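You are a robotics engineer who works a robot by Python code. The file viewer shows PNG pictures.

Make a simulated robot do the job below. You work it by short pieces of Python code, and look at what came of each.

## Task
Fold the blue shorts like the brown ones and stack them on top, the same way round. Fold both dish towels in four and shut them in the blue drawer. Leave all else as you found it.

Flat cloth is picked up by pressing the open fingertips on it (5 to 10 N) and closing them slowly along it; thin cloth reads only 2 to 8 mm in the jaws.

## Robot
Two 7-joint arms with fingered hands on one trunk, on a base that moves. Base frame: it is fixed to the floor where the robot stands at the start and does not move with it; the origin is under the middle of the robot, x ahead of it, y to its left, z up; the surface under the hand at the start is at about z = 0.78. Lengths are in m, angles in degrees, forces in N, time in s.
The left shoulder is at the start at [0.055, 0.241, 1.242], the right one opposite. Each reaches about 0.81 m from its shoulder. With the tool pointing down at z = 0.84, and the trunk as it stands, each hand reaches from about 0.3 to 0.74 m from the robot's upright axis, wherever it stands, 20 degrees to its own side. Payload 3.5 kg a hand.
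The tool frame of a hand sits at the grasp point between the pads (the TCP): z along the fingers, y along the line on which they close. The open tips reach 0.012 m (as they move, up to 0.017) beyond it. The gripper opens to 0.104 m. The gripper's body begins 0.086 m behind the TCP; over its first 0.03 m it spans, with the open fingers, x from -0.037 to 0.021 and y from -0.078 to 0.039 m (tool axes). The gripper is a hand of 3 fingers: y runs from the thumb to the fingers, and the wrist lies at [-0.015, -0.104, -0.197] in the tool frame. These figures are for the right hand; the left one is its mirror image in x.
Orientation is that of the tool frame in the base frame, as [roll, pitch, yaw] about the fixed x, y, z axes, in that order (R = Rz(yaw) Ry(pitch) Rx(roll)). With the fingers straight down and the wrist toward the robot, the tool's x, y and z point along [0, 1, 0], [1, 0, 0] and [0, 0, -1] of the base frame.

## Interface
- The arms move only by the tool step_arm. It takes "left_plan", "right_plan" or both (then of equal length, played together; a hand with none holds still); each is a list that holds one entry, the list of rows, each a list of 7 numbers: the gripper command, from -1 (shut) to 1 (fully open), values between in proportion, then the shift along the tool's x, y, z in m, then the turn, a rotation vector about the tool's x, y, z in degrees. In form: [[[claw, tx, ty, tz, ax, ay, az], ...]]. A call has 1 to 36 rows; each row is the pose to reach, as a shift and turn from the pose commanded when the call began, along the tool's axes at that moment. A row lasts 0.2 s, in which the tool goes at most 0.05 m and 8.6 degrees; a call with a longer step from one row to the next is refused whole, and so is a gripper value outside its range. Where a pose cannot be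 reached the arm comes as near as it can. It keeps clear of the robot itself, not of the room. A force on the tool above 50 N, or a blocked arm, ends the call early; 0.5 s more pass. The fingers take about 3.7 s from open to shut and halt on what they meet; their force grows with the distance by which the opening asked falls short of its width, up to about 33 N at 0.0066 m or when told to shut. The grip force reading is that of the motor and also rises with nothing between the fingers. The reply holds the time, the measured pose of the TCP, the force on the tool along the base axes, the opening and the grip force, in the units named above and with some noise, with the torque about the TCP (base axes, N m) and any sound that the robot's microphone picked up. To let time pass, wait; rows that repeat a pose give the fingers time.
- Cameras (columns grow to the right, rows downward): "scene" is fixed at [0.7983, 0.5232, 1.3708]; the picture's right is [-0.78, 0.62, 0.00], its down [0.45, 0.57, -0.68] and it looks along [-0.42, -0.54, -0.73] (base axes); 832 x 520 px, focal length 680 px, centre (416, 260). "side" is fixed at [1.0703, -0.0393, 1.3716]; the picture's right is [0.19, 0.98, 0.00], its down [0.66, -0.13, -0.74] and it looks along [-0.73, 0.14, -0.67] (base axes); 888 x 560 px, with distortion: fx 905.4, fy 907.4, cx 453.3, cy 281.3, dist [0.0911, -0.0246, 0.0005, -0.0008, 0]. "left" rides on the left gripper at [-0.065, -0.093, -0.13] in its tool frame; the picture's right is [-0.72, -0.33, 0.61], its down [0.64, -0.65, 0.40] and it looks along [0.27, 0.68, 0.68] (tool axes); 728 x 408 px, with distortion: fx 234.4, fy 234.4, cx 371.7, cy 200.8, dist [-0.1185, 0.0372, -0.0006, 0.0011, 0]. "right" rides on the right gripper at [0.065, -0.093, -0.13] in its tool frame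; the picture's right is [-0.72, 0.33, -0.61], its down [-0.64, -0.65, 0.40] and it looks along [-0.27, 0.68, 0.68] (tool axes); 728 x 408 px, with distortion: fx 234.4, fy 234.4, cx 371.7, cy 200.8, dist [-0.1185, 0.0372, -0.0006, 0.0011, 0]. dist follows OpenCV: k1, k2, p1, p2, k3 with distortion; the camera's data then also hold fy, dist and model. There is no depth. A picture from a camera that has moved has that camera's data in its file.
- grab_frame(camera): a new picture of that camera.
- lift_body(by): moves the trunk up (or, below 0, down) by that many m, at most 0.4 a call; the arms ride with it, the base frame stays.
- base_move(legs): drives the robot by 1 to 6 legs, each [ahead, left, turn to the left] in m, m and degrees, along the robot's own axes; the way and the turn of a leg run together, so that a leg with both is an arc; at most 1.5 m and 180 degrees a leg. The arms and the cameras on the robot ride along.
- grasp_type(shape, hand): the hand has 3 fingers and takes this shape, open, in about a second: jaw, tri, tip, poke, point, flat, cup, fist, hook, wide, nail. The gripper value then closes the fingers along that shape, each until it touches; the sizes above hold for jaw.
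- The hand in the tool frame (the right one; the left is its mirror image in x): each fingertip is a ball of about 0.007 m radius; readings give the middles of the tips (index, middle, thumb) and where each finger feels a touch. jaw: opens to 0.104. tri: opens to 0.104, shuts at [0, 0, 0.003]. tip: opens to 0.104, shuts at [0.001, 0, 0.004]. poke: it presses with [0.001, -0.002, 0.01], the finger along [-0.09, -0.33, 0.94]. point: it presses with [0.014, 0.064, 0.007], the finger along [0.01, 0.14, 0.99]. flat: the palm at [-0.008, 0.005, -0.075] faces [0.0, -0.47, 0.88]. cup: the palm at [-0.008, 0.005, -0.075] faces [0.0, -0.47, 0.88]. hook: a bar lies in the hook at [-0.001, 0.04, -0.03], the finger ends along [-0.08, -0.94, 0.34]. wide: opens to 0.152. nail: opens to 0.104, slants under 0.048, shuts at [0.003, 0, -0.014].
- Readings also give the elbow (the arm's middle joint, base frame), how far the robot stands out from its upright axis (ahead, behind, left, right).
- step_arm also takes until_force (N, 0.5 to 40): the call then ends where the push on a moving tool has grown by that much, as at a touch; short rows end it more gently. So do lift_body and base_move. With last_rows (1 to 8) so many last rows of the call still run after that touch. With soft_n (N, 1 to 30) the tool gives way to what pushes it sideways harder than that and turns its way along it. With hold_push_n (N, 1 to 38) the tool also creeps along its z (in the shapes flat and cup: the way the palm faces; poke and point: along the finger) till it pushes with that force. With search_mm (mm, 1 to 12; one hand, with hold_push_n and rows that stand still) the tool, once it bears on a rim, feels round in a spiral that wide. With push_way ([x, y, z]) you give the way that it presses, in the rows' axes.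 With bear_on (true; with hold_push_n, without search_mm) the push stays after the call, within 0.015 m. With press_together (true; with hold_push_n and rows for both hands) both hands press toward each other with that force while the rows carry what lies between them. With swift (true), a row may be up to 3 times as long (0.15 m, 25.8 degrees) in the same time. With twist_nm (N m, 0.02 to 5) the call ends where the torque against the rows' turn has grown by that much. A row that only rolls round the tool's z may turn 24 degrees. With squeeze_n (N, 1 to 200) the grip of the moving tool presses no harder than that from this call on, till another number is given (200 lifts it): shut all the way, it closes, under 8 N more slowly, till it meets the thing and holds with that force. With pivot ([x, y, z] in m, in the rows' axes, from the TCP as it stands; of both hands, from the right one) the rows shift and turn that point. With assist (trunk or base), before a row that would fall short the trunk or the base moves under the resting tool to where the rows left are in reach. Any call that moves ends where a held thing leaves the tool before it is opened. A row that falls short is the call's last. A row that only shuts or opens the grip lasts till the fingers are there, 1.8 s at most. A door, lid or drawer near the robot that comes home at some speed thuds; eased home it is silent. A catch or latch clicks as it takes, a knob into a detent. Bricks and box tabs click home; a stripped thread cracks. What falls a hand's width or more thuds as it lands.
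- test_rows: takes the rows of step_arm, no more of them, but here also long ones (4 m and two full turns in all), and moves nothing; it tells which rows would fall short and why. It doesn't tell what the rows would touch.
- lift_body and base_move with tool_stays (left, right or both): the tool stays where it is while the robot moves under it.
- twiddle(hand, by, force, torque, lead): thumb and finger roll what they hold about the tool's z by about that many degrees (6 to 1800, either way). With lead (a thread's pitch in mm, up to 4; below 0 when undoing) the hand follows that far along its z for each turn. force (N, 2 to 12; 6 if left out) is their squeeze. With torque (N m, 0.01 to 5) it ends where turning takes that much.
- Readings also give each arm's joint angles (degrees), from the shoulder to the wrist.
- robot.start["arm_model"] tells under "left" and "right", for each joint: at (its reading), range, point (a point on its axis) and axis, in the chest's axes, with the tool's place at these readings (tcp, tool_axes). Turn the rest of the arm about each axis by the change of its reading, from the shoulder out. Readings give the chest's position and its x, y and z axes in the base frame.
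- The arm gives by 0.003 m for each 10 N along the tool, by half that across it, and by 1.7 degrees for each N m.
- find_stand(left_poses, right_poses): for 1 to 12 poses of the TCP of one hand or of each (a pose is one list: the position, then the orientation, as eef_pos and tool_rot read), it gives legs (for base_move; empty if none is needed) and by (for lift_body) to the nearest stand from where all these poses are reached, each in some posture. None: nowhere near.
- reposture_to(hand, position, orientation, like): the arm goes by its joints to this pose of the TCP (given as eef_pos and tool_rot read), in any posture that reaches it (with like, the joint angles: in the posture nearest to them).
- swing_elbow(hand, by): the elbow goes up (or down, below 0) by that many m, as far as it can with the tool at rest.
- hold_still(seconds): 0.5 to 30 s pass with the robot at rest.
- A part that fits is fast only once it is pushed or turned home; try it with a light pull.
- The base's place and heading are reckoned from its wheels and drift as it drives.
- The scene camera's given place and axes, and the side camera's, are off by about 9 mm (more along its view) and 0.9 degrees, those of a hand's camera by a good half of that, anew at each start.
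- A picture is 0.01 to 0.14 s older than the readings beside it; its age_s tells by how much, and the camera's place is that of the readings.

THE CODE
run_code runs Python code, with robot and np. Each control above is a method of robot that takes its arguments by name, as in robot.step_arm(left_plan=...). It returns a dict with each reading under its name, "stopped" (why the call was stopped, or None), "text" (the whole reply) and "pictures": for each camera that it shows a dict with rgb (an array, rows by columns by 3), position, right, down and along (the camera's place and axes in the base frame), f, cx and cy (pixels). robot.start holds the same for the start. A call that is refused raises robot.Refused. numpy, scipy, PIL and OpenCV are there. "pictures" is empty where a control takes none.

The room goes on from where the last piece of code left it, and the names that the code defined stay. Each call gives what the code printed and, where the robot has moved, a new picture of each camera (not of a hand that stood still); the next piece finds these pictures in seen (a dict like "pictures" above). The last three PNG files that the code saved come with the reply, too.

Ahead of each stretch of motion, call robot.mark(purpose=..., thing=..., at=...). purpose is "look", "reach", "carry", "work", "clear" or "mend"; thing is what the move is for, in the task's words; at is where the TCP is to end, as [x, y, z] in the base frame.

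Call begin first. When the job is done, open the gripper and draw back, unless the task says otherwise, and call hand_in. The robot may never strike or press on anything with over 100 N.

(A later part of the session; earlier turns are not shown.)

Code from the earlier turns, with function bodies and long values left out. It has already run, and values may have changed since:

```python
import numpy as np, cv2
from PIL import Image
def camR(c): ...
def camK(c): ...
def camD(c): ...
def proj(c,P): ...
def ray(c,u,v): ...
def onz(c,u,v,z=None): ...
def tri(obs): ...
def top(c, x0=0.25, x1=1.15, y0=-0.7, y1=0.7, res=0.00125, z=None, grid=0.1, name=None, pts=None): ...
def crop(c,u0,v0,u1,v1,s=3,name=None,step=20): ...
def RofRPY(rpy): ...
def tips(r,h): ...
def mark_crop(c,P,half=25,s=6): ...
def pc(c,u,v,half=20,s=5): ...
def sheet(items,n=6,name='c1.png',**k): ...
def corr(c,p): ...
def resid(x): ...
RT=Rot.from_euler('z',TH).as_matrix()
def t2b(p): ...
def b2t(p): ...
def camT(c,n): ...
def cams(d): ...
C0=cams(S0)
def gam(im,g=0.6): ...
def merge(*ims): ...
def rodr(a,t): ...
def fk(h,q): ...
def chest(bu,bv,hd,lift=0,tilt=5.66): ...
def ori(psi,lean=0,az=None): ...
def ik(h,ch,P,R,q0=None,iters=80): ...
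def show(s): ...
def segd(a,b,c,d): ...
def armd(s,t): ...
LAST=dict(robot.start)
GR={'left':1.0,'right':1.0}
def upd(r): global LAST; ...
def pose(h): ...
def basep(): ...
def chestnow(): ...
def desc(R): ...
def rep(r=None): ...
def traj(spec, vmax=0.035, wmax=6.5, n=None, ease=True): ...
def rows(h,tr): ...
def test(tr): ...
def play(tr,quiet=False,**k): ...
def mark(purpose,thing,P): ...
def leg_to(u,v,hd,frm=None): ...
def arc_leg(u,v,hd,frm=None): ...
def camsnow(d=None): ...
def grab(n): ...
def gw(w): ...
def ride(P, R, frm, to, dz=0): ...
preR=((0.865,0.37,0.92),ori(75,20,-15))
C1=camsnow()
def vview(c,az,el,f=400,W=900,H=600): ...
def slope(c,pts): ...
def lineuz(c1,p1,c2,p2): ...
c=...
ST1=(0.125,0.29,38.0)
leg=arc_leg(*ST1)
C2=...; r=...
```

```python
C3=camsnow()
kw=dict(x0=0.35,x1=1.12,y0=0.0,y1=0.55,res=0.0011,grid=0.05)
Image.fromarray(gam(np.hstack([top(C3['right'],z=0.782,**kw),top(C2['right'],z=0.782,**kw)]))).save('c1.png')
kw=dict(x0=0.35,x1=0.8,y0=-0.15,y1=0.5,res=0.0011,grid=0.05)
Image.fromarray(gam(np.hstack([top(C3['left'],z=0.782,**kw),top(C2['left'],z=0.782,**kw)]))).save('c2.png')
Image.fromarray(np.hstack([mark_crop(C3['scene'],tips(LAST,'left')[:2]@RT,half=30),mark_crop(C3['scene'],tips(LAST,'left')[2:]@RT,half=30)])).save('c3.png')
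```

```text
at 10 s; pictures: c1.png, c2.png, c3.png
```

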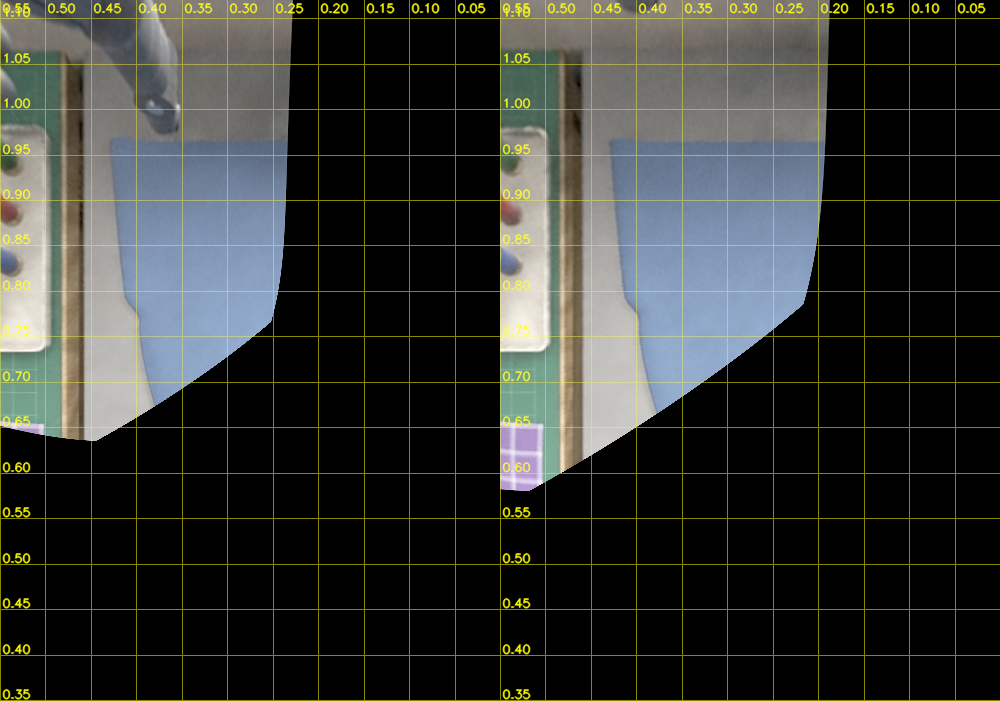

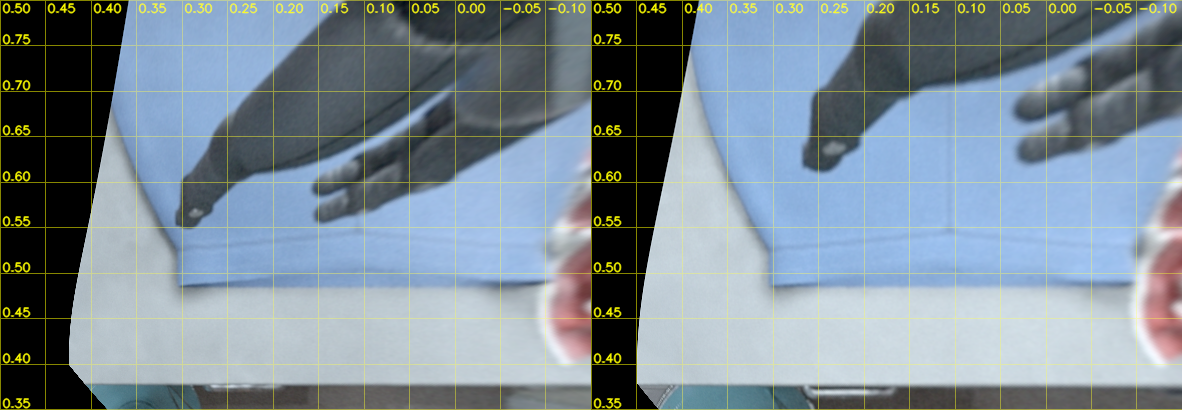

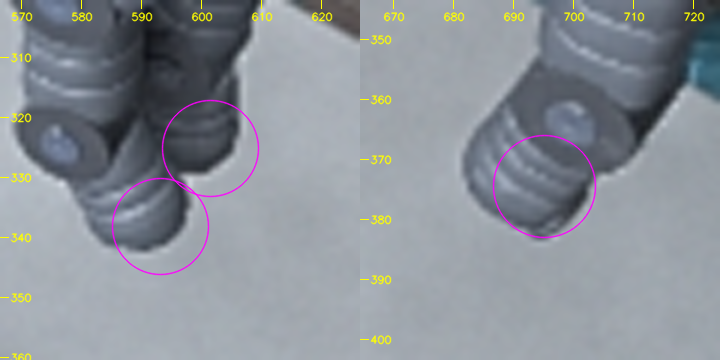

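```python
A=np.array([0.513,0.292,0.803]); RA=ori(-84,3,-84)
B=np.array([0.935,0.411,0.803]); RB=ori(88,8,-2)
tr=traj({'left':[(A+[0,0,0.045],RA,gw(0.052)),(A,RA,gw(0.046))],'right':[(B+[-0.012,-0.004,0.045],ori(85,11,-5),gw(0.052)),(B,RB,gw(0.046))]},vmax=0.025)
r=test(tr)
# check the end of the fold from the second stand
def chest2(bu,bv,hd):
    cp,cR=chestnow(); return ride(cp,cR,basep(),(bu,bv,hd))
for st2 in [(0.125,-0.05,38.7),(0.125,0.0,30),(0.125,-0.03,25)]:
    ch=chest2(*st2)
    l=ik('left',ch,(0.513,-0.07,0.81),ori(-90),LAST['left_joint angles']); rr=ik('right',ch,(0.935,-0.19,0.81),ori(90,15,45),LAST['right_joint angles'])
    print(st2,'\n  L',show(l),'\n  R',show(rr),'d %.2f'%armd(l,rr))
if 'short' not in r['text']:
    mark('reach','blue shorts',B)
    r=play(tr); print(r['left_fingertips'],r['right_fingertips'])
```

```text
8 rows: right hand would fall short: row 7, 8 (row 7: the arm is stretched; short by 0.009 m and 1.0 degrees; the last pose is in reach with the trunk moved by -0.15 m; with assist the robot looks for a place from which the rows are in reach)
left fingertips at the last pose, as now bent (base frame): [[0.452, 0.347, 0.8], [0.468, 0.351, 0.8], [0.432, 0.43, 0.797]]
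right fingertips at the last pose, as now bent (base frame): [[0.822, 0.63, 0.796], [0.839, 0.632, 0.798], [0.842, 0.548, 0.798]]
(0.125, -0.05, 38.7) 
  L err 0.003 q [84, -23, -90, 70, 95, -61, -42] el [0.34, 0.25, 1.01] wr [0.53, 0.04, 1.01] 
  R err 0.009 q [79, 54, -22, 7, 89, -86, -113] el [0.64, -0.25, 1.05] wr [0.91, -0.33, 0.99] d 0.25
(0.125, 0.0, 30) 
  L err 0.000 q [69, -22, -75, 74, 71, -74, -34] el [0.36, 0.25, 0.95] wr [0.53, 0.03, 1.01] 
  R err 0.074 q [57, 52, -8, 47, 87, -90, -93] el [0.58, -0.29, 0.98] wr [0.86, -0.3, 1.0] d 0.25
(0.125, -0.03, 25) 
  L err 0.000 q [68, -11, -73, 85, 70, -75, -30] el [0.37, 0.26, 0.94] wr [0.53, 0.03, 1.01] 
  R err 0.053 q [85, 37, -24, 11, 81, -87, -108] el [0.61, -0.26, 1.05] wr [0.88, -0.31, 1.0] d 0.27
at 10 s; pictures: scene, side
```

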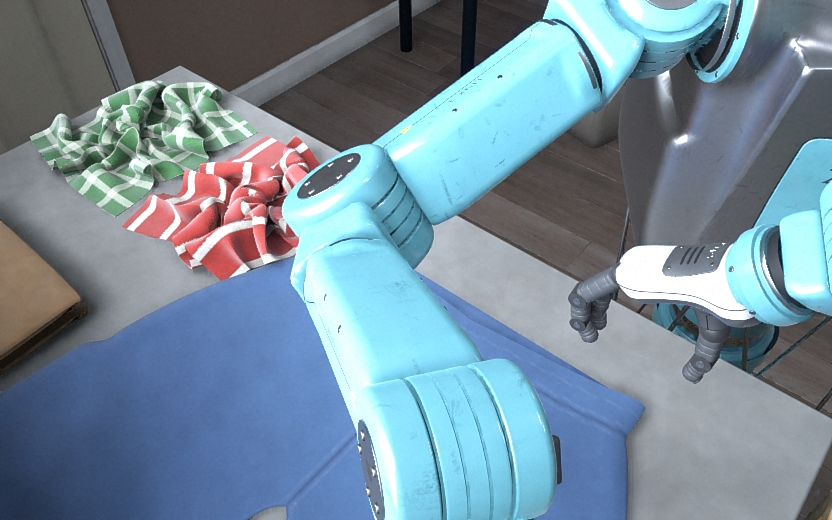

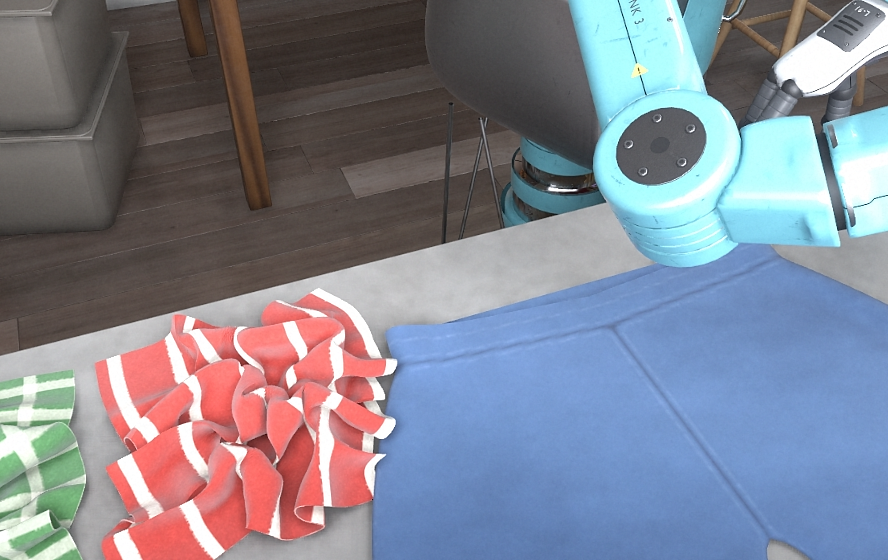

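```python
for ps,ln in ((78,15),(80,18),(72,15)):
    rr=ik('right',chestnow(),(0.933,0.411,0.788),ori(ps,ln,ps-90),LAST['right_joint angles']); print(ps,ln,show(rr))
for st2 in [(0.125,-0.05,38.7),(0.125,-0.03,35),(0.135,-0.05,35)]:
    ch=chest2(*st2)
    l=ik('left',ch,(0.513,-0.06,0.80),ori(-90),LAST['left_joint angles']); print(st2,'\n  L',show(l))
    for o in ((85,25,25),(80,25,35),(90,30,25)):
        rr=ik('right',ch,(0.933,-0.18,0.80),ori(*o),LAST['right_joint angles']); print('  R',o,show(rr),'d %.2f'%armd(l,rr))
```

```text
78 15 err 0.000 q [71, 37, -36, 46, 68, -58, -54] el [0.63, 0.18, 0.98] wr [0.88, 0.32, 0.98]
80 18 err 0.000 q [69, 38, -36, 49, 67, -56, -54] el [0.63, 0.17, 0.98] wr [0.87, 0.32, 0.98]
72 15 err 0.000 q [69, 37, -36, 50, 62, -57, -43] el [0.63, 0.17, 0.98] wr [0.87, 0.32, 0.98]
(0.125, -0.05, 38.7) 
  L err 0.000 q [72, -23, -79, 69, 80, -72, -44] el [0.32, 0.23, 0.97] wr [0.53, 0.04, 1.0]
  R (85, 25, 25) err 0.000 q [39, 66, -15, 50, 115, -61, -99] el [0.59, -0.34, 0.99] wr [0.87, -0.32, 0.96] d 0.29
  R (80, 25, 35) err 0.000 q [39, 64, -13, 47, 118, -62, -98] el [0.59, -0.33, 0.99] wr [0.87, -0.33, 0.95] d 0.29
  R (90, 30, 25) err 0.000 q [36, 66, -14, 51, 120, -61, -109] el [0.59, -0.34, 0.99] wr [0.86, -0.32, 0.96] d 0.29
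(0.125, -0.03, 35) 
  L err 0.000 q [68, -22, -75, 72, 73, -75, -41] el [0.33, 0.24, 0.95] wr [0.53, 0.04, 1.0]
  R (85, 25, 25) err 0.000 q [49, 61, -19, 44, 110, -66, -101] el [0.59, -0.31, 0.99] wr [0.87, -0.32, 0.96] d 0.28
  R (80, 25, 35) err 0.000 q [49, 60, -17, 41, 113, -66, -100] el [0.59, -0.31, 0.99] wr [0.87, -0.33, 0.95] d 0.28
  R (90, 30, 25) err 0.000 q [47, 61, -18, 45, 113, -65, -110] el [0.58, -0.32, 0.99] wr [0.86, -0.32, 0.96] d 0.28
(0.135, -0.05, 35) 
  L err 0.000 q [67, -18, -75, 78, 73, -76, -39] el [0.34, 0.24, 0.94] wr [0.53, 0.04, 1.0]
  R (85, 25, 25) err 0.000 q [44, 62, -19, 53, 111, -61, -96] el [0.59, -0.35, 0.99] wr [0.87, -0.32, 0.96] d 0.30
  R (80, 25, 35) err 0.000 q [43, 61, -16, 50, 114, -61, -95] el [0.59, -0.34, 0.98] wr [0.87, -0.33, 0.95] d 0.30
  R (90, 30, 25) err 0.000 q [42, 62, -17, 54, 114, -60, -105] el [0.59, -0.35, 0.98] wr [0.86, -0.32, 0.96] d 0.30
at 10 s; pictures: none, as the robot has not moved
```

```python
B=np.array([0.932,0.411,0.803]); RB=ori(80,15,-10)
tr=traj({'left':[(A+[0,0,0.045],RA,gw(0.052)),(A,RA,gw(0.046))],'right':[(B+[-0.018,-0.004,0.045],ori(79,16,-11),gw(0.052)),(B,RB,gw(0.046))]},vmax=0.025)
r=test(tr)
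if 'short' not in r['text']:
    mark('reach','blue shorts',B)
    r=play(tr); print(r['left_fingertips'],r['right_fingertips'])
    def tipsT(h):
        p,R=pose(h); return p+np.array(LAST[h+'_fingertips'])@R.T
    print(tipsT('left').round(4),tipsT('right').round(4))
```

```text
8 rows: every row is in reach
left fingertips at the last pose, as now bent (base frame): [[0.452, 0.347, 0.8], [0.468, 0.351, 0.8], [0.432, 0.43, 0.797]]
right fingertips at the last pose, as now bent (base frame): [[0.826, 0.63, 0.795], [0.842, 0.631, 0.8], [0.834, 0.547, 0.798]]
stopped: None | clock 12.5
  left joints allow a turn about the tool's z of : [10.0, -90.0]
  right joints allow a turn about the tool's z of : [130.0, -10.0]
  left [0.5133, 0.2926, 0.8022] (np.float64(-84.0), np.float64(2.7), -84) w 0.0456 g 0.0 F [-0.4, 0.1, 0.4] el [0.32, 0.61, 0.99] q [79, -17, -87, 75, 89, -60, -37]
  right [0.9319, 0.4118, 0.801] (np.float64(80.3), np.float64(14.8), -11) w 0.045 g 0.2 F [0.7, 0.1, 0.3] el [0.63, 0.18, 0.99] q [72, 37, -35, 45, 68, -61, -56]
  base [0.122, 0.291, 38.7] chest [0.186, 0.342, 1.104] tilt 12.9 [-0.198, 0.556]
[[-0.0061, 0.0284, 0.0045], [0.0112, 0.0291, 0.0033], [-0.0002, -0.0301, 0.0034]] [[0.0065, 0.029, 0.0035], [-0.012, 0.0305, 0.0037], [-0.0005, -0.0299, 0.0034]]
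[[0.5103 0.2636 0.799 ]
 [0.5275 0.2647 0.8003]
 [0.51   0.3224 0.7974]] [[0.9315 0.4412 0.7958]
 [0.9494 0.4397 0.8003]
 [0.9282 0.3821 0.798 ]]
at 13 s; pictures: scene, right, left, side
```

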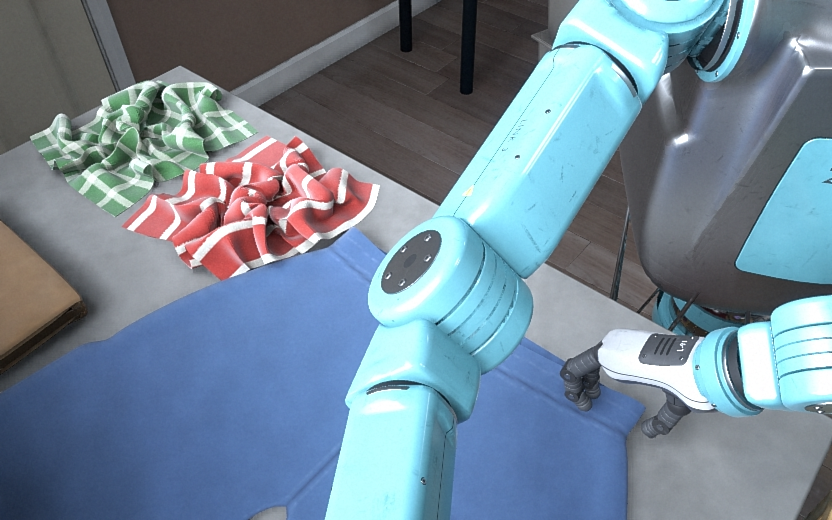

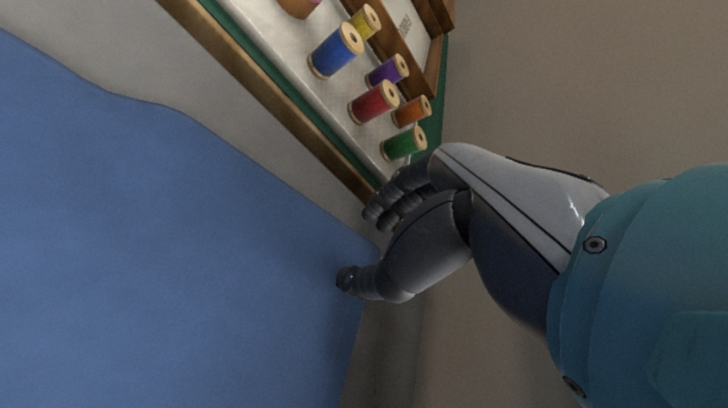

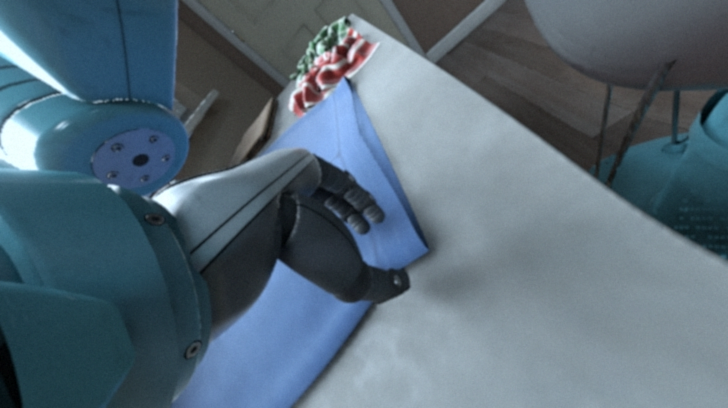

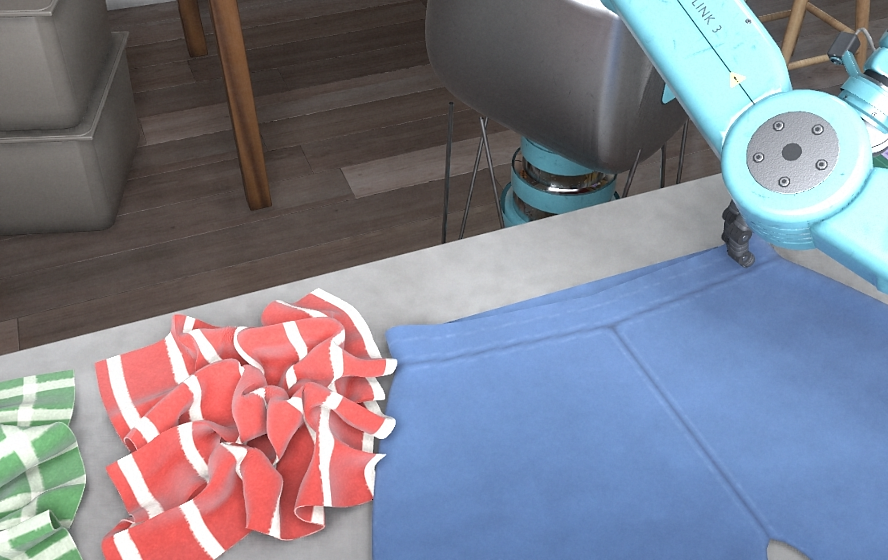

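```python
mark('work','blue shorts',B)
g=gw(0.046)
r=upd(robot.step_arm(left_plan=[[[g,0,0,0,0,0,0]]*5],right_plan=[[[g,0,0,0,0,0,0]]*5],hold_push_n=7)); rep(r)
print(tipsT('left').round(4),tipsT('right').round(4))
```

```text
stopped: None | clock 14.0
  left_mean force : [-0.4, 0.38, 3.06]
  left_touch : [None, None, [-0.004, -0.0355, 0.0118]]
  right_mean force : [-0.35, -0.32, 3.24]
  right_touch : [[0.0099, 0.0297, 0.011], None, None]
  left joints allow a turn about the tool's z of : [10.0, -90.0]
  right joints allow a turn about the tool's z of : [130.0, -10.0]
  left [0.513, 0.2921, 0.7934] (np.float64(-84.0), np.float64(2.6), -82) w 0.0465 g 0.1 F [0.5, 0.7, 8.3] el [0.32, 0.61, 0.98] q [78, -18, -88, 74, 88, -60, -38]
  right [0.9346, 0.4119, 0.7939] (np.float64(80.3), np.float64(14.8), -9) w 0.0453 g 0.1 F [-1.7, -1.1, 6.8] el [0.63, 0.19, 0.99] q [72, 36, -35, 42, 69, -60, -59]
  base [0.122, 0.291, 38.7] chest [0.185, 0.342, 1.105] tilt 12.8 [-0.198, 0.556]
[[0.51   0.263  0.7902]
 [0.5272 0.2642 0.7914]
 [0.5093 0.3229 0.7891]] [[0.9342 0.4414 0.7889]
 [0.9521 0.4399 0.7934]
 [0.9296 0.381  0.7907]]
at 14 s; pictures: scene, right, left, side
```

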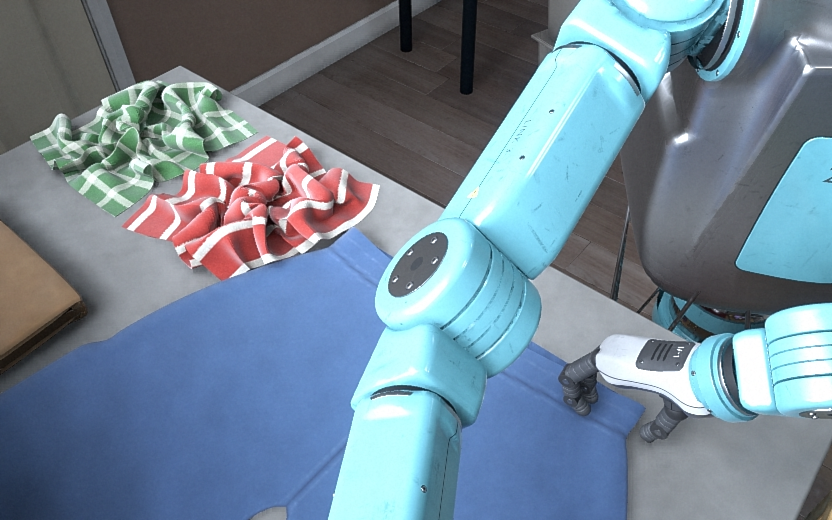

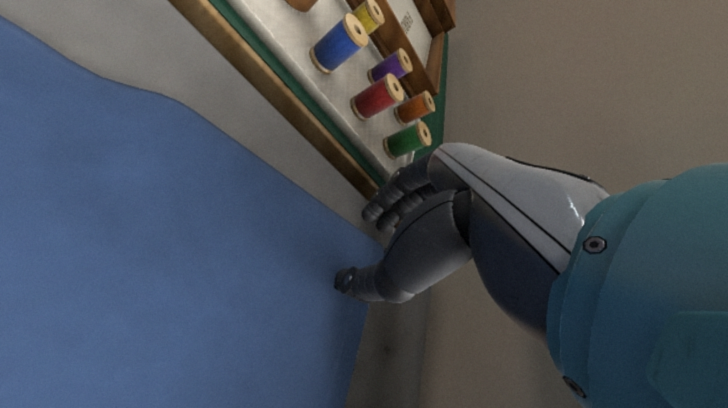

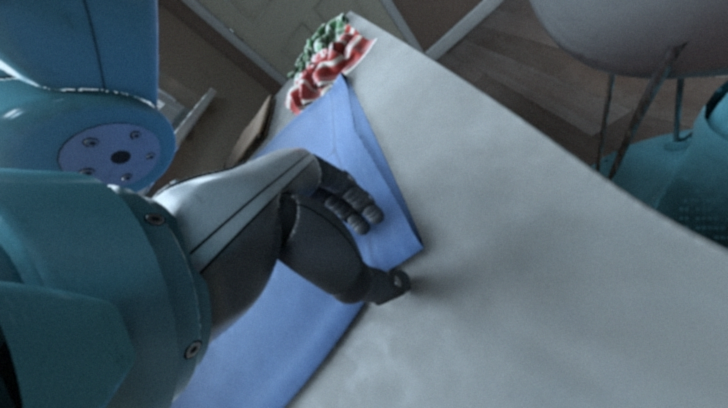

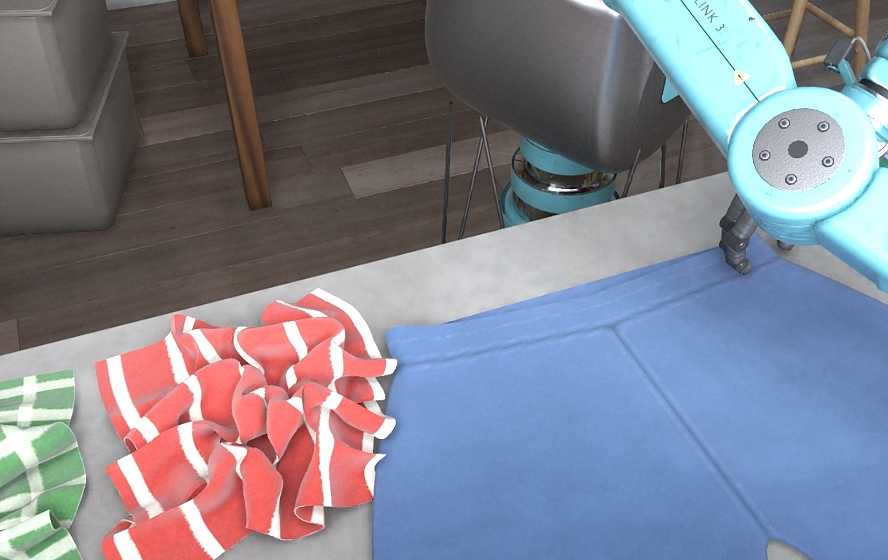

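```python
def pinch_rows(h,w0,shift,n=10,hold=2):
    p,R=pose(h); y=R[:,1].copy(); y[2]=0; y/=np.linalg.norm(y); d=R.T@(y*shift)
    rs=[[gw(w0*(1-(i+1)/n))]+(d*(i+1)/n).tolist()+[0,0,0] for i in range(n)]
    return [rs+[rs[-1]]*hold]
r=upd(robot.step_arm(left_plan=pinch_rows('left',0.046,0.019),right_plan=pinch_rows('right',0.046,-0.019),hold_push_n=6)); GR.update(left=-1,right=-1); rep(r)
print(tipsT('left').round(4),tipsT('right').round(4))
C=camsnow()
Image.fromarray(gam(np.hstack([crop(C['left'],310,150,470,330,s=3),crop(C['right'],290,150,450,330,s=3),crop(C['scene'],520,320,680,500,s=3)]))).save('c1.png')
```

```text
stopped: None | clock 16.9
  left_mean force : [-0.96, 2.55, 6.66]
  right_mean force : [1.4, 2.73, 8.05]
  left joints allow a turn about the tool's z of : [0.0, -80.0]
  right joints allow a turn about the tool's z of : [140.0, -10.0]
  left [0.5152, 0.2731, 0.7928] (np.float64(-84.1), np.float64(3.0), -84) w 0.0042 g 33.3 F [-0.7, 2.9, 7.1] el [0.33, 0.59, 0.98] q [78, -21, -88, 71, 88, -59, -38]
  right [0.9319, 0.3939, 0.7946] (np.float64(80.0), np.float64(15.0), -9) w 0.0018 g 33.1 F [1.3, 1.8, 8.3] el [0.63, 0.16, 0.98] q [69, 39, -34, 48, 70, -60, -57]
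  base [0.122, 0.291, 38.7] chest [0.185, 0.342, 1.104] tilt 12.8 [-0.198, 0.556]
[[0.5105 0.2649 0.7901]
 [0.5272 0.271  0.7918]
 [0.5146 0.2788 0.7916]] [[0.9271 0.4038 0.7887]
 [0.9421 0.3948 0.7973]
 [0.9317 0.396  0.7953]]
at 17 s; pictures: scene, right, left, side, c1.png
```

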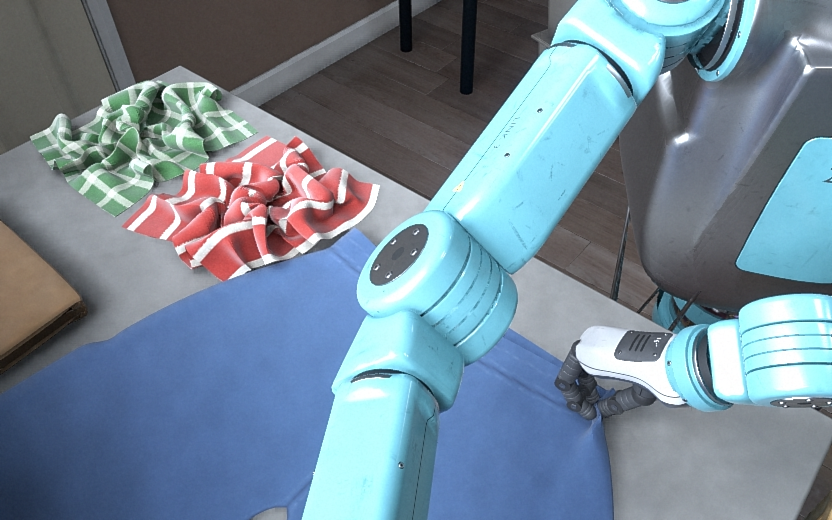

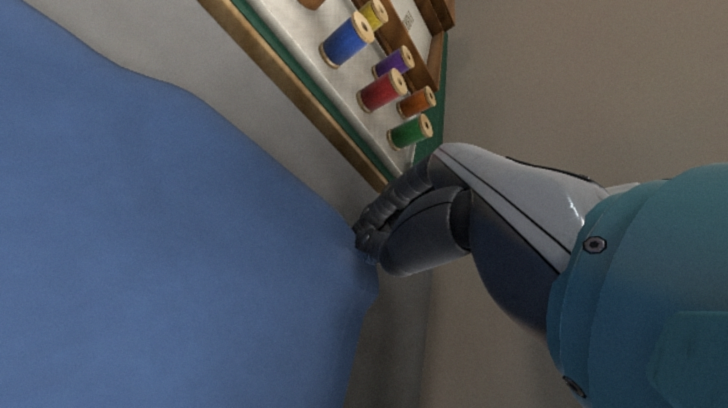

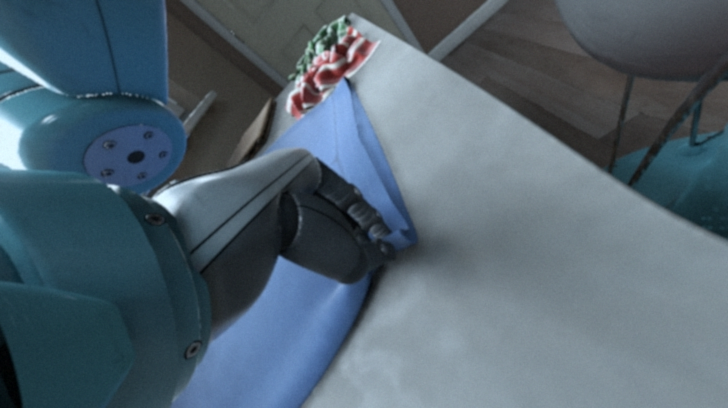

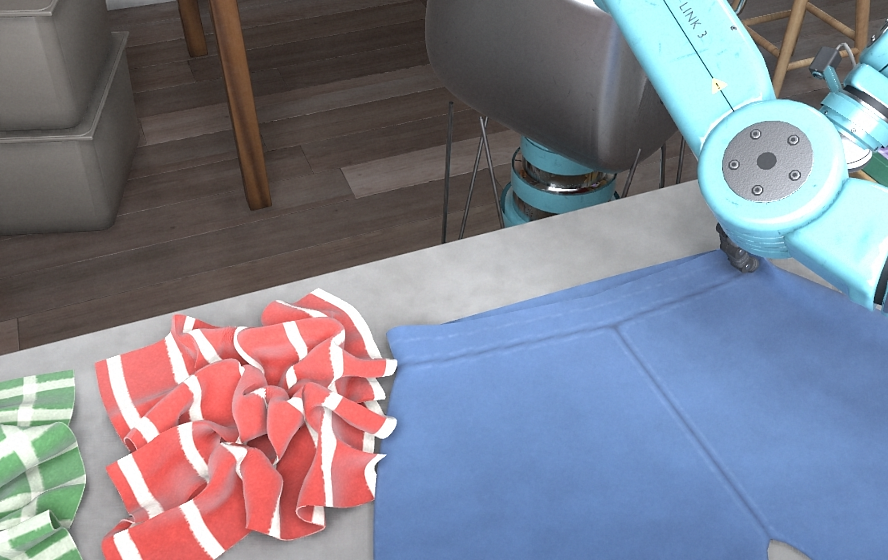

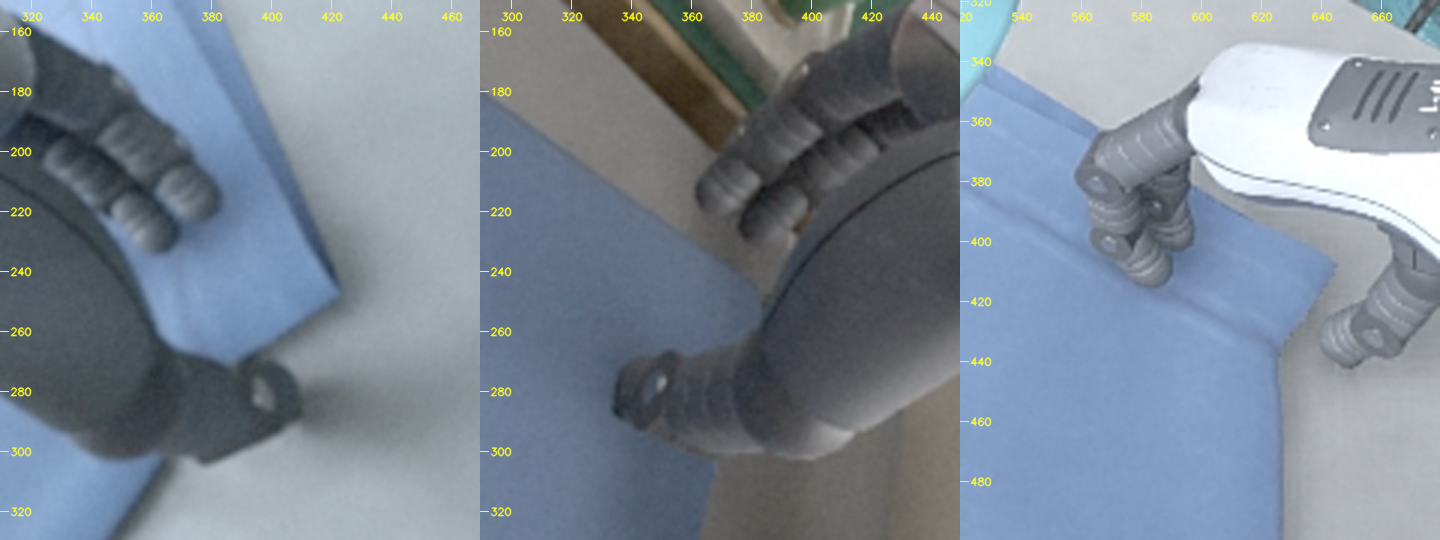

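```python
C=camsnow()
Image.fromarray(gam(np.hstack([crop(C['left'],330,180,450,320,s=4),crop(C['right'],310,180,430,320,s=4),crop(C['scene'],540,340,660,480,s=4)]))).save('c1.png')
print(r['text'])
Image.fromarray(top(C['scene'],x0=0.35,x1=1.0,y0=-0.3,y1=0.5,res=0.001,grid=0.05,z=0.783)).save('c2.png')
```

```text
clock: 16.9
left_eef_pos: [0.4504, 0.3703, 0.7928]
left_tool_rot: [177.0, 0.0, 17.4]
left_contact_force: [-1.3, 2.7, 7.1]
left_mean force: [-0.96, 2.55, 6.66]
left_torque: [-0.1, -0.06, 0.02]
left_width: 0.0042
left_grip_force: 33.3
left_shape: jaw
left_fingertips: [[-0.0055, 0.0075, 0.0031], [0.0117, 0.0032, 0.0012], [0.0, -0.0058, 0.0009]]
left_joint angles: [77.6, -20.7, -88.0, 70.8, 87.7, -59.2, -38.4]
left_elbow: [0.202, 0.645, 0.985]
right_eef_pos: [0.8347, 0.5718, 0.7946]
right_tool_rot: [179.8, 15.0, -178.5]
right_contact_force: [0.9, 2.0, 8.3]
right_mean force: [1.4, 2.73, 8.05]
right_torque: [-0.01, 0.15, 0.01]
right_width: 0.0018
right_grip_force: 33.1
right_shape: jaw
right_fingertips: [[0.0078, 0.0089, 0.004], [-0.0102, 0.0026, -0.0001], [0.0004, 0.002, -0.0008]]
right_joint angles: [69.3, 38.9, -33.6, 47.5, 69.6, -60.2, -57.3]
right_elbow: [0.587, 0.287, 0.985]
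left joints allow a turn about the tool's z of: [0.0, -80.0]
right joints allow a turn about the tool's z of: [140.0, -10.0]
trunk travel left (down, up): [-0.198, 0.556]
robot x, y, heading: [0.0621, 0.3092, 50.2]
stands out: [0.74, 0.24, 0.31, 0.52]
chest position: [0.1134, 0.372, 1.1045]
chest axes: [[0.6232, 0.7498, -0.2223], [-0.7692, 0.6391, -0.0009], [0.1414, 0.1715, 0.975]]
at 17 s; pictures: c1.png, c2.png
```

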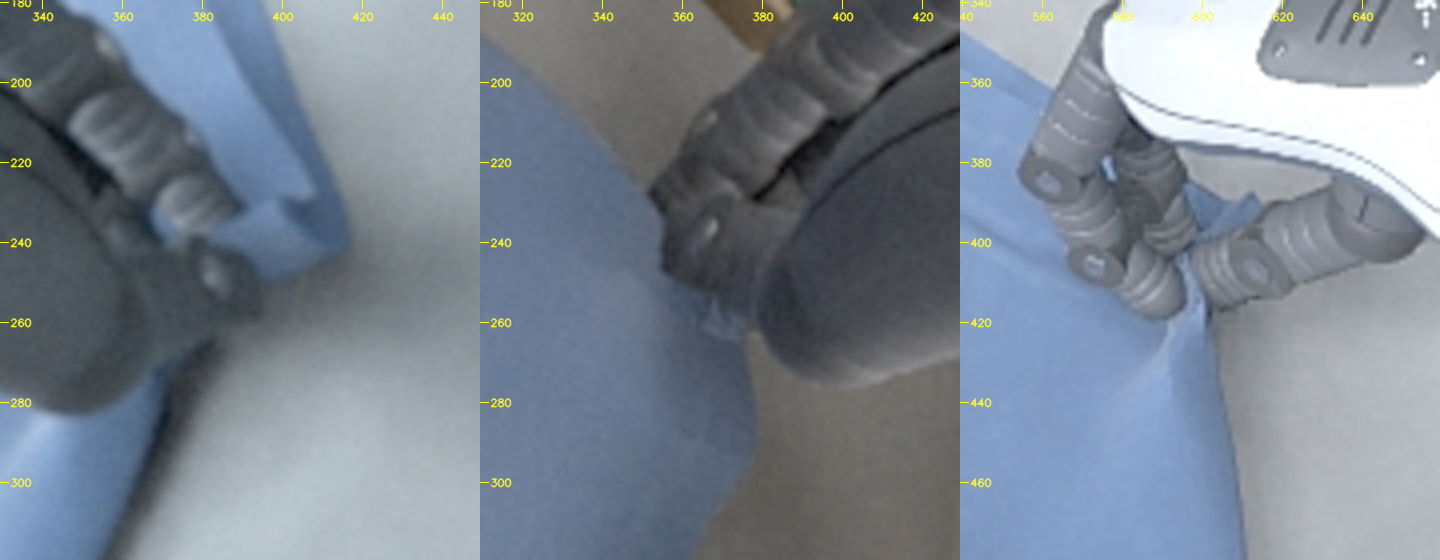

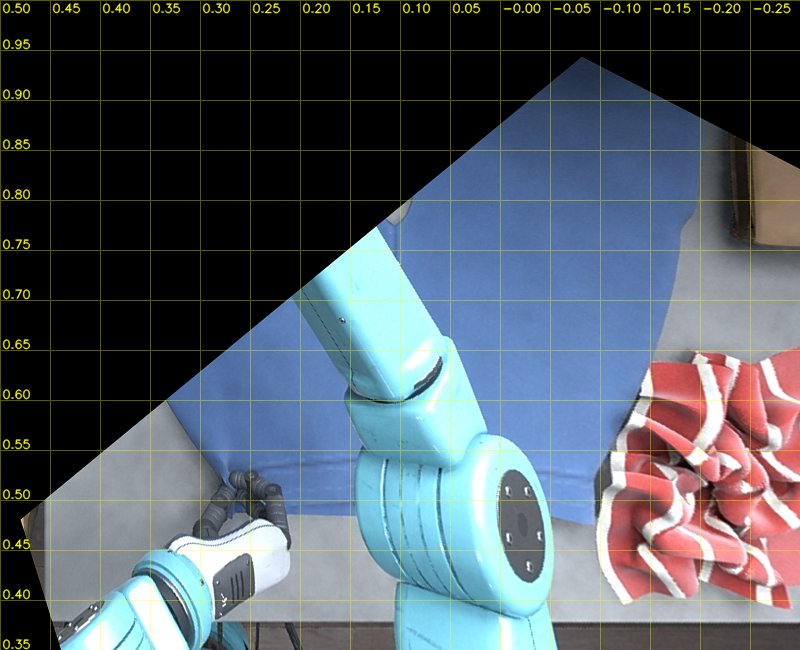

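```python
VC=0.107
qL,qR=LAST['left_joint angles'],LAST['right_joint angles']
for Am,Bm in [((0.514,0.245,0.89),(0.93,0.27,1.0))]:
    for oa in ((-84,3,-84),(-84,10,-84),(-75,0,0)):
        print(oa,show(ik('left',chestnow(),Am,ori(*oa),qL)))
    l=ik('left',chestnow(),Am,ori(-80),qL)
    for ob in ((80,18,10),(80,25,25)):
        rr=ik('right',chestnow(),Bm,ori(*ob),qR); print(ob,show(rr),'d %.2f'%armd(l,rr))
for st2 in [(0.125,0.03,38.7),(0.13,0.05,32),(0.135,0.04,30),(0.135,0.02,33)]:
    ch=chest2(*st2)
    print(st2,'ride A',ride(Am,np.eye(3),basep(),st2)[0].round(3),'B',ride(Bm,np.eye(3),basep(),st2)[0].round(3))
    for oa in ((-90,0,0),(-80,0,0),(-90,12,-90)):
        l=ik('left',ch,(0.513,-0.075,0.805),ori(*oa),qL); print('  L',oa,show(l))
    for o in ((85,25,15),(70,25,15),(75,32,15)):
        rr=ik('right',ch,(0.933,-0.195,0.805),ori(*o),qR); print('  R',o,show(rr),'d %.2f'%armd(l,rr))
```

```text
(-84, 3, -84) err 0.008 q [98, -23, -90, 76, 104, -54, -30] el [0.35, 0.6, 1.08] wr [0.51, 0.37, 1.08]
(-84, 10, -84) err 0.000 q [84, -22, -79, 76, 92, -61, -32] el [0.34, 0.59, 1.02] wr [0.51, 0.38, 1.07]
(-75, 0, 0) err 0.008 q [99, -23, -90, 80, 95, -54, -14] el [0.35, 0.6, 1.08] wr [0.5, 0.36, 1.09]
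(80, 18, 10) err 0.000 q [77, 60, -24, 64, 81, -81, -55] el [0.63, 0.07, 1.05] wr [0.87, 0.15, 1.18] d 0.21
(80, 25, 25) err 0.000 q [66, 64, -18, 70, 89, -72, -57] el [0.62, 0.04, 1.04] wr [0.86, 0.13, 1.16] d 0.22
(0.125, 0.03, 38.7) ride A [ 0.517 -0.016  0.89 ] B [0.933 0.009 1.   ]
  L (-90, 0, 0) err 0.170 q [52, -23, -70, 71, 55, -85, -30] el [0.28, 0.28, 0.9] wr [0.5, 0.12, 0.94]
  L (-80, 0, 0) err 0.130 q [74, -23, -86, 71, 69, -64, -13] el [0.33, 0.31, 0.97] wr [0.51, 0.11, 0.98]
  L (-90, 12, -90) err 0.105 q [86, -23, -104, 67, 108, -40, -39] el [0.34, 0.33, 1.02] wr [0.52, 0.13, 0.95]
  R (85, 25, 15) err 0.000 q [40, 68, -8, 36, 112, -72, -111] el [0.59, -0.26, 1.01] wr [0.86, -0.32, 0.97] d 0.31
  R (70, 25, 15) err 0.000 q [16, 70, 4, 51, 121, -56, -96] el [0.56, -0.29, 1.0] wr [0.84, -0.32, 0.96] d 0.31
  R (75, 32, 15) err 0.000 q [11, 69, 10, 52, 125, -54, -108] el [0.55, -0.3, 1.0] wr [0.83, -0.33, 0.95] d 0.31
(0.13, 0.05, 32) ride A [ 0.514 -0.041  0.89 ] B [ 0.93  -0.065  1.   ]
  L (-90, 0, 0) err 0.108 q [84, -23, -96, 68, 88, -55, -20] el [0.38, 0.32, 1.01] wr [0.53, 0.09, 0.98]
  L (-80, 0, 0) err 0.094 q [63, -23, -75, 74, 55, -72, -15] el [0.34, 0.3, 0.94] wr [0.52, 0.09, 0.99]
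  L (-90, 12, -90) err 0.015 q [80, -23, -94, 71, 96, -45, -38] el [0.37, 0.32, 0.99] wr [0.52, 0.08, 0.97]
  R (85, 25, 15) err 0.000 q [60, 59, -16, 28, 100, -75, -113] el [0.59, -0.24, 1.01] wr [0.86, -0.32, 0.97] d 0.25
  R (70, 25, 15) err 0.000 q [39, 63, -7, 46, 108, -61, -95] el [0.56, -0.28, 0.99] wr [0.84, -0.32, 0.96] d 0.26
  R (75, 32, 15) err 0.000 q [34, 63, -3, 48, 114, -59, -106] el [0.55, -0.29, 0.98] wr [0.83, -0.33, 0.95] d 0.26
(0.135, 0.04, 30) ride A [ 0.515 -0.064  0.89 ] B [ 0.93  -0.103  1.   ]
  L (-90, 0, 0) err 0.058 q [89, -23, -100, 72, 94, -49, -22] el [0.4, 0.3, 1.03] wr [0.53, 0.06, 0.99]
  L (-80, 0, 0) err 0.022 q [72, -23, -84, 77, 67, -64, -13] el [0.37, 0.29, 0.97] wr [0.51, 0.05, 1.0]
  L (-90, 12, -90) err 0.000 q [74, -21, -87, 73, 87, -52, -37] el [0.37, 0.3, 0.97] wr [0.53, 0.07, 0.98]
  R (85, 25, 15) err 0.000 q [58, 58, -17, 35, 100, -73, -109] el [0.59, -0.26, 1.0] wr [0.86, -0.32, 0.97] d 0.25
  R (70, 25, 15) err 0.000 q [41, 61, -10, 50, 106, -59, -91] el [0.56, -0.3, 0.98] wr [0.84, -0.32, 0.96] d 0.26
  R (75, 32, 15) err 0.000 q [36, 61, -6, 52, 111, -57, -102] el [0.55, -0.3, 0.98] wr [0.83, -0.33, 0.95] d 0.26
(0.135, 0.02, 33) ride A [ 0.52  -0.064  0.89 ] B [ 0.936 -0.081  1.   ]
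  L (-90, 0, 0) err 0.059 q [89, -23, -100, 72, 96, -50, -26] el [0.38, 0.3, 1.03] wr [0.53, 0.06, 0.99]
  L (-80, 0, 0) err 0.020 q [73, -23, -85, 77, 69, -64, -17] el [0.36, 0.28, 0.97] wr [0.51, 0.05, 1.0]
  L (-90, 12, -90) err 0.000 q [73, -21, -86, 72, 89, -54, -40] el [0.36, 0.29, 0.97] wr [0.53, 0.07, 0.98]
  R (85, 25, 15) err 0.000 q [47, 62, -13, 43, 104, -70, -104] el [0.58, -0.29, 0.99] wr [0.86, -0.32, 0.97] d 0.26
  R (70, 25, 15) err 0.000 q [31, 65, -5, 56, 109, -55, -89] el [0.56, -0.32, 0.99] wr [0.84, -0.32, 0.96] d 0.27
  R (75, 32, 15) err 0.000 q [26, 64, -1, 58, 115, -53, -100] el [0.55, -0.32, 0.98] wr [0.83, -0.33, 0.95] d 0.27
at 17 s; pictures: none, as the robot has not moved
```

```python
Am=np.array([0.514,0.256,0.885]); Bm=np.array([0.93,0.285,1.0])
tr=traj({'left':[((0.515,0.269,0.84),ori(-84,5,-84),None),(Am,ori(-84,10,-84),None)],'right':[((0.931,0.365,0.90),ori(80,17,0),None),(Bm,ori(80,22,15),None)]},vmax=0.025)
r=test(tr)
if 'short' not in r['text']:
    mark('work','blue shorts',Bm)
    r=play(tr)
```

```text
12 rows: every row is in reach
left fingertips at the last pose, as now bent (base frame): [[0.451, 0.343, 0.88], [0.466, 0.353, 0.881], [0.45, 0.358, 0.88]]
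right fingertips at the last pose, as now bent (base frame): [[0.85, 0.474, 0.991], [0.865, 0.467, 0.999], [0.854, 0.466, 0.996]]
stopped: stopped in row 5 (right hand): the held thing left the tool; the commanded pose is now the measured one | clock 18.3
  left joints allow a turn about the tool's z of : [10.0, -70.0]
  right joints allow a turn about the tool's z of : [160.0, -30.0]
  stopped in row 5 (right hand) : the held thing left the tool; the commanded pose is now the measured one
  left [0.5156, 0.27, 0.8285] (np.float64(-84.1), np.float64(4.4), -87) w 0.0003 g 33.2 F [0.4, -0.2, -0.7] el [0.33, 0.6, 1.0] q [82, -20, -86, 74, 90, -60, -36]
  right [0.9314, 0.3707, 0.8763] (np.float64(79.8), np.float64(16.3), -3) w 0.0 g 33.1 F [1.2, 0.3, -0.4] el [0.64, 0.13, 1.0] q [71, 46, -31, 60, 70, -68, -50]
  base [0.122, 0.291, 38.7] chest [0.187, 0.342, 1.104] tilt 12.9 [-0.197, 0.557]
at 19 s; pictures: scene, right, left, side
```

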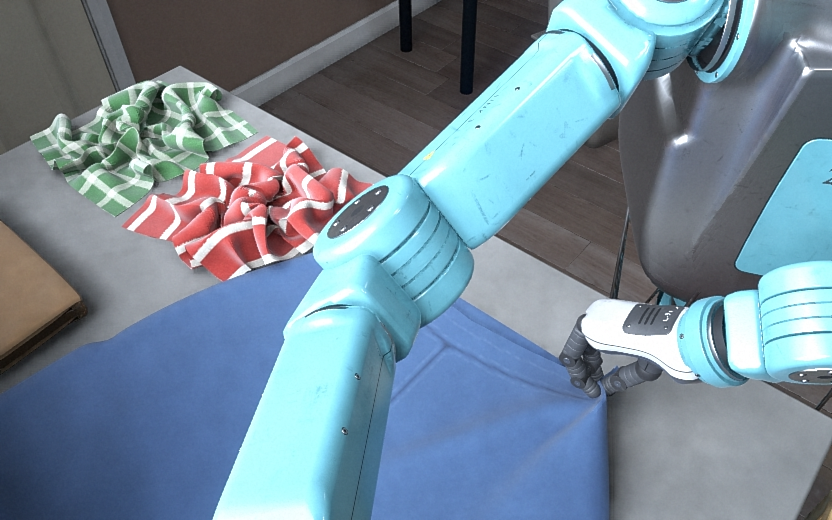

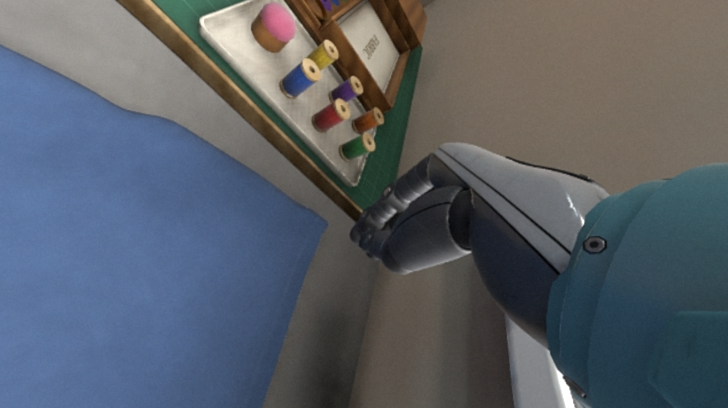

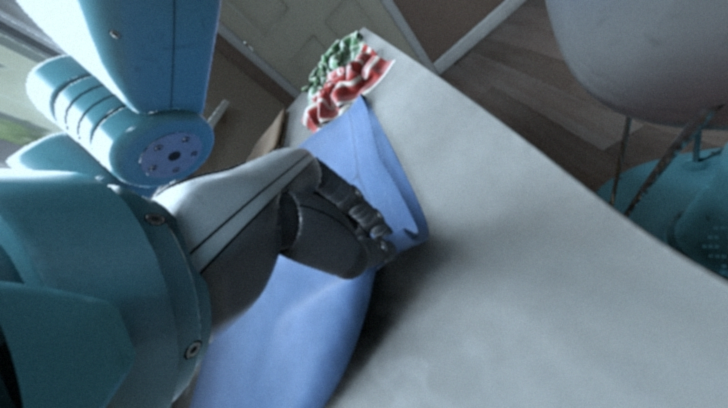

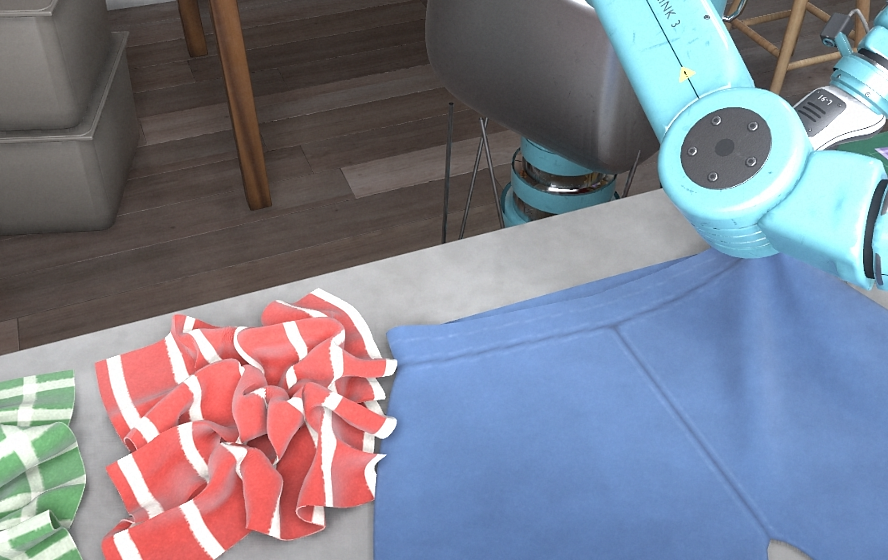

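```python
C=camsnow()
print(LAST['left_fingertips'],LAST['right_fingertips'])
Image.fromarray(gam(top(C['right'],z=0.783,x0=0.75,x1=1.05,y0=0.2,y1=0.5,res=0.0005,grid=0.05))).save('c1.png')
Image.fromarray(gam(np.hstack([crop(C['left'],330,180,450,320,s=4),crop(C['scene'],540,330,660,470,s=4)]))).save('c2.png')
for u,ps in ((0.92,65),(0.92,70),(0.915,75),(0.925,60)):
    print(u,ps,show(ik('right',chestnow(),(u,0.395,0.788),ori(ps,2,ps-90),LAST['right_joint angles'])))
```

```text
[[-0.0063, 0.0068, 0.0037], [0.0106, 0.0037, 0.001], [-0.001, -0.0052, 0.0016]] [[0.0072, 0.0056, 0.0034], [-0.0098, 0.0004, 0.0011], [-0.0003, 0.0033, -0.0009]]
0.92 65 err 0.000 q [70, 38, -32, 45, 68, -63, -39] el [0.63, 0.17, 0.98] wr [0.88, 0.3, 0.99]
0.92 70 err 0.000 q [73, 36, -32, 39, 70, -65, -48] el [0.64, 0.18, 0.99] wr [0.89, 0.29, 0.99]
0.915 75 err 0.000 q [74, 36, -32, 37, 73, -67, -54] el [0.64, 0.19, 1.0] wr [0.9, 0.29, 0.99]
0.925 60 err 0.000 q [70, 38, -33, 47, 64, -61, -32] el [0.63, 0.17, 0.98] wr [0.88, 0.3, 0.99]
at 19 s; pictures: c1.png, c2.png
```

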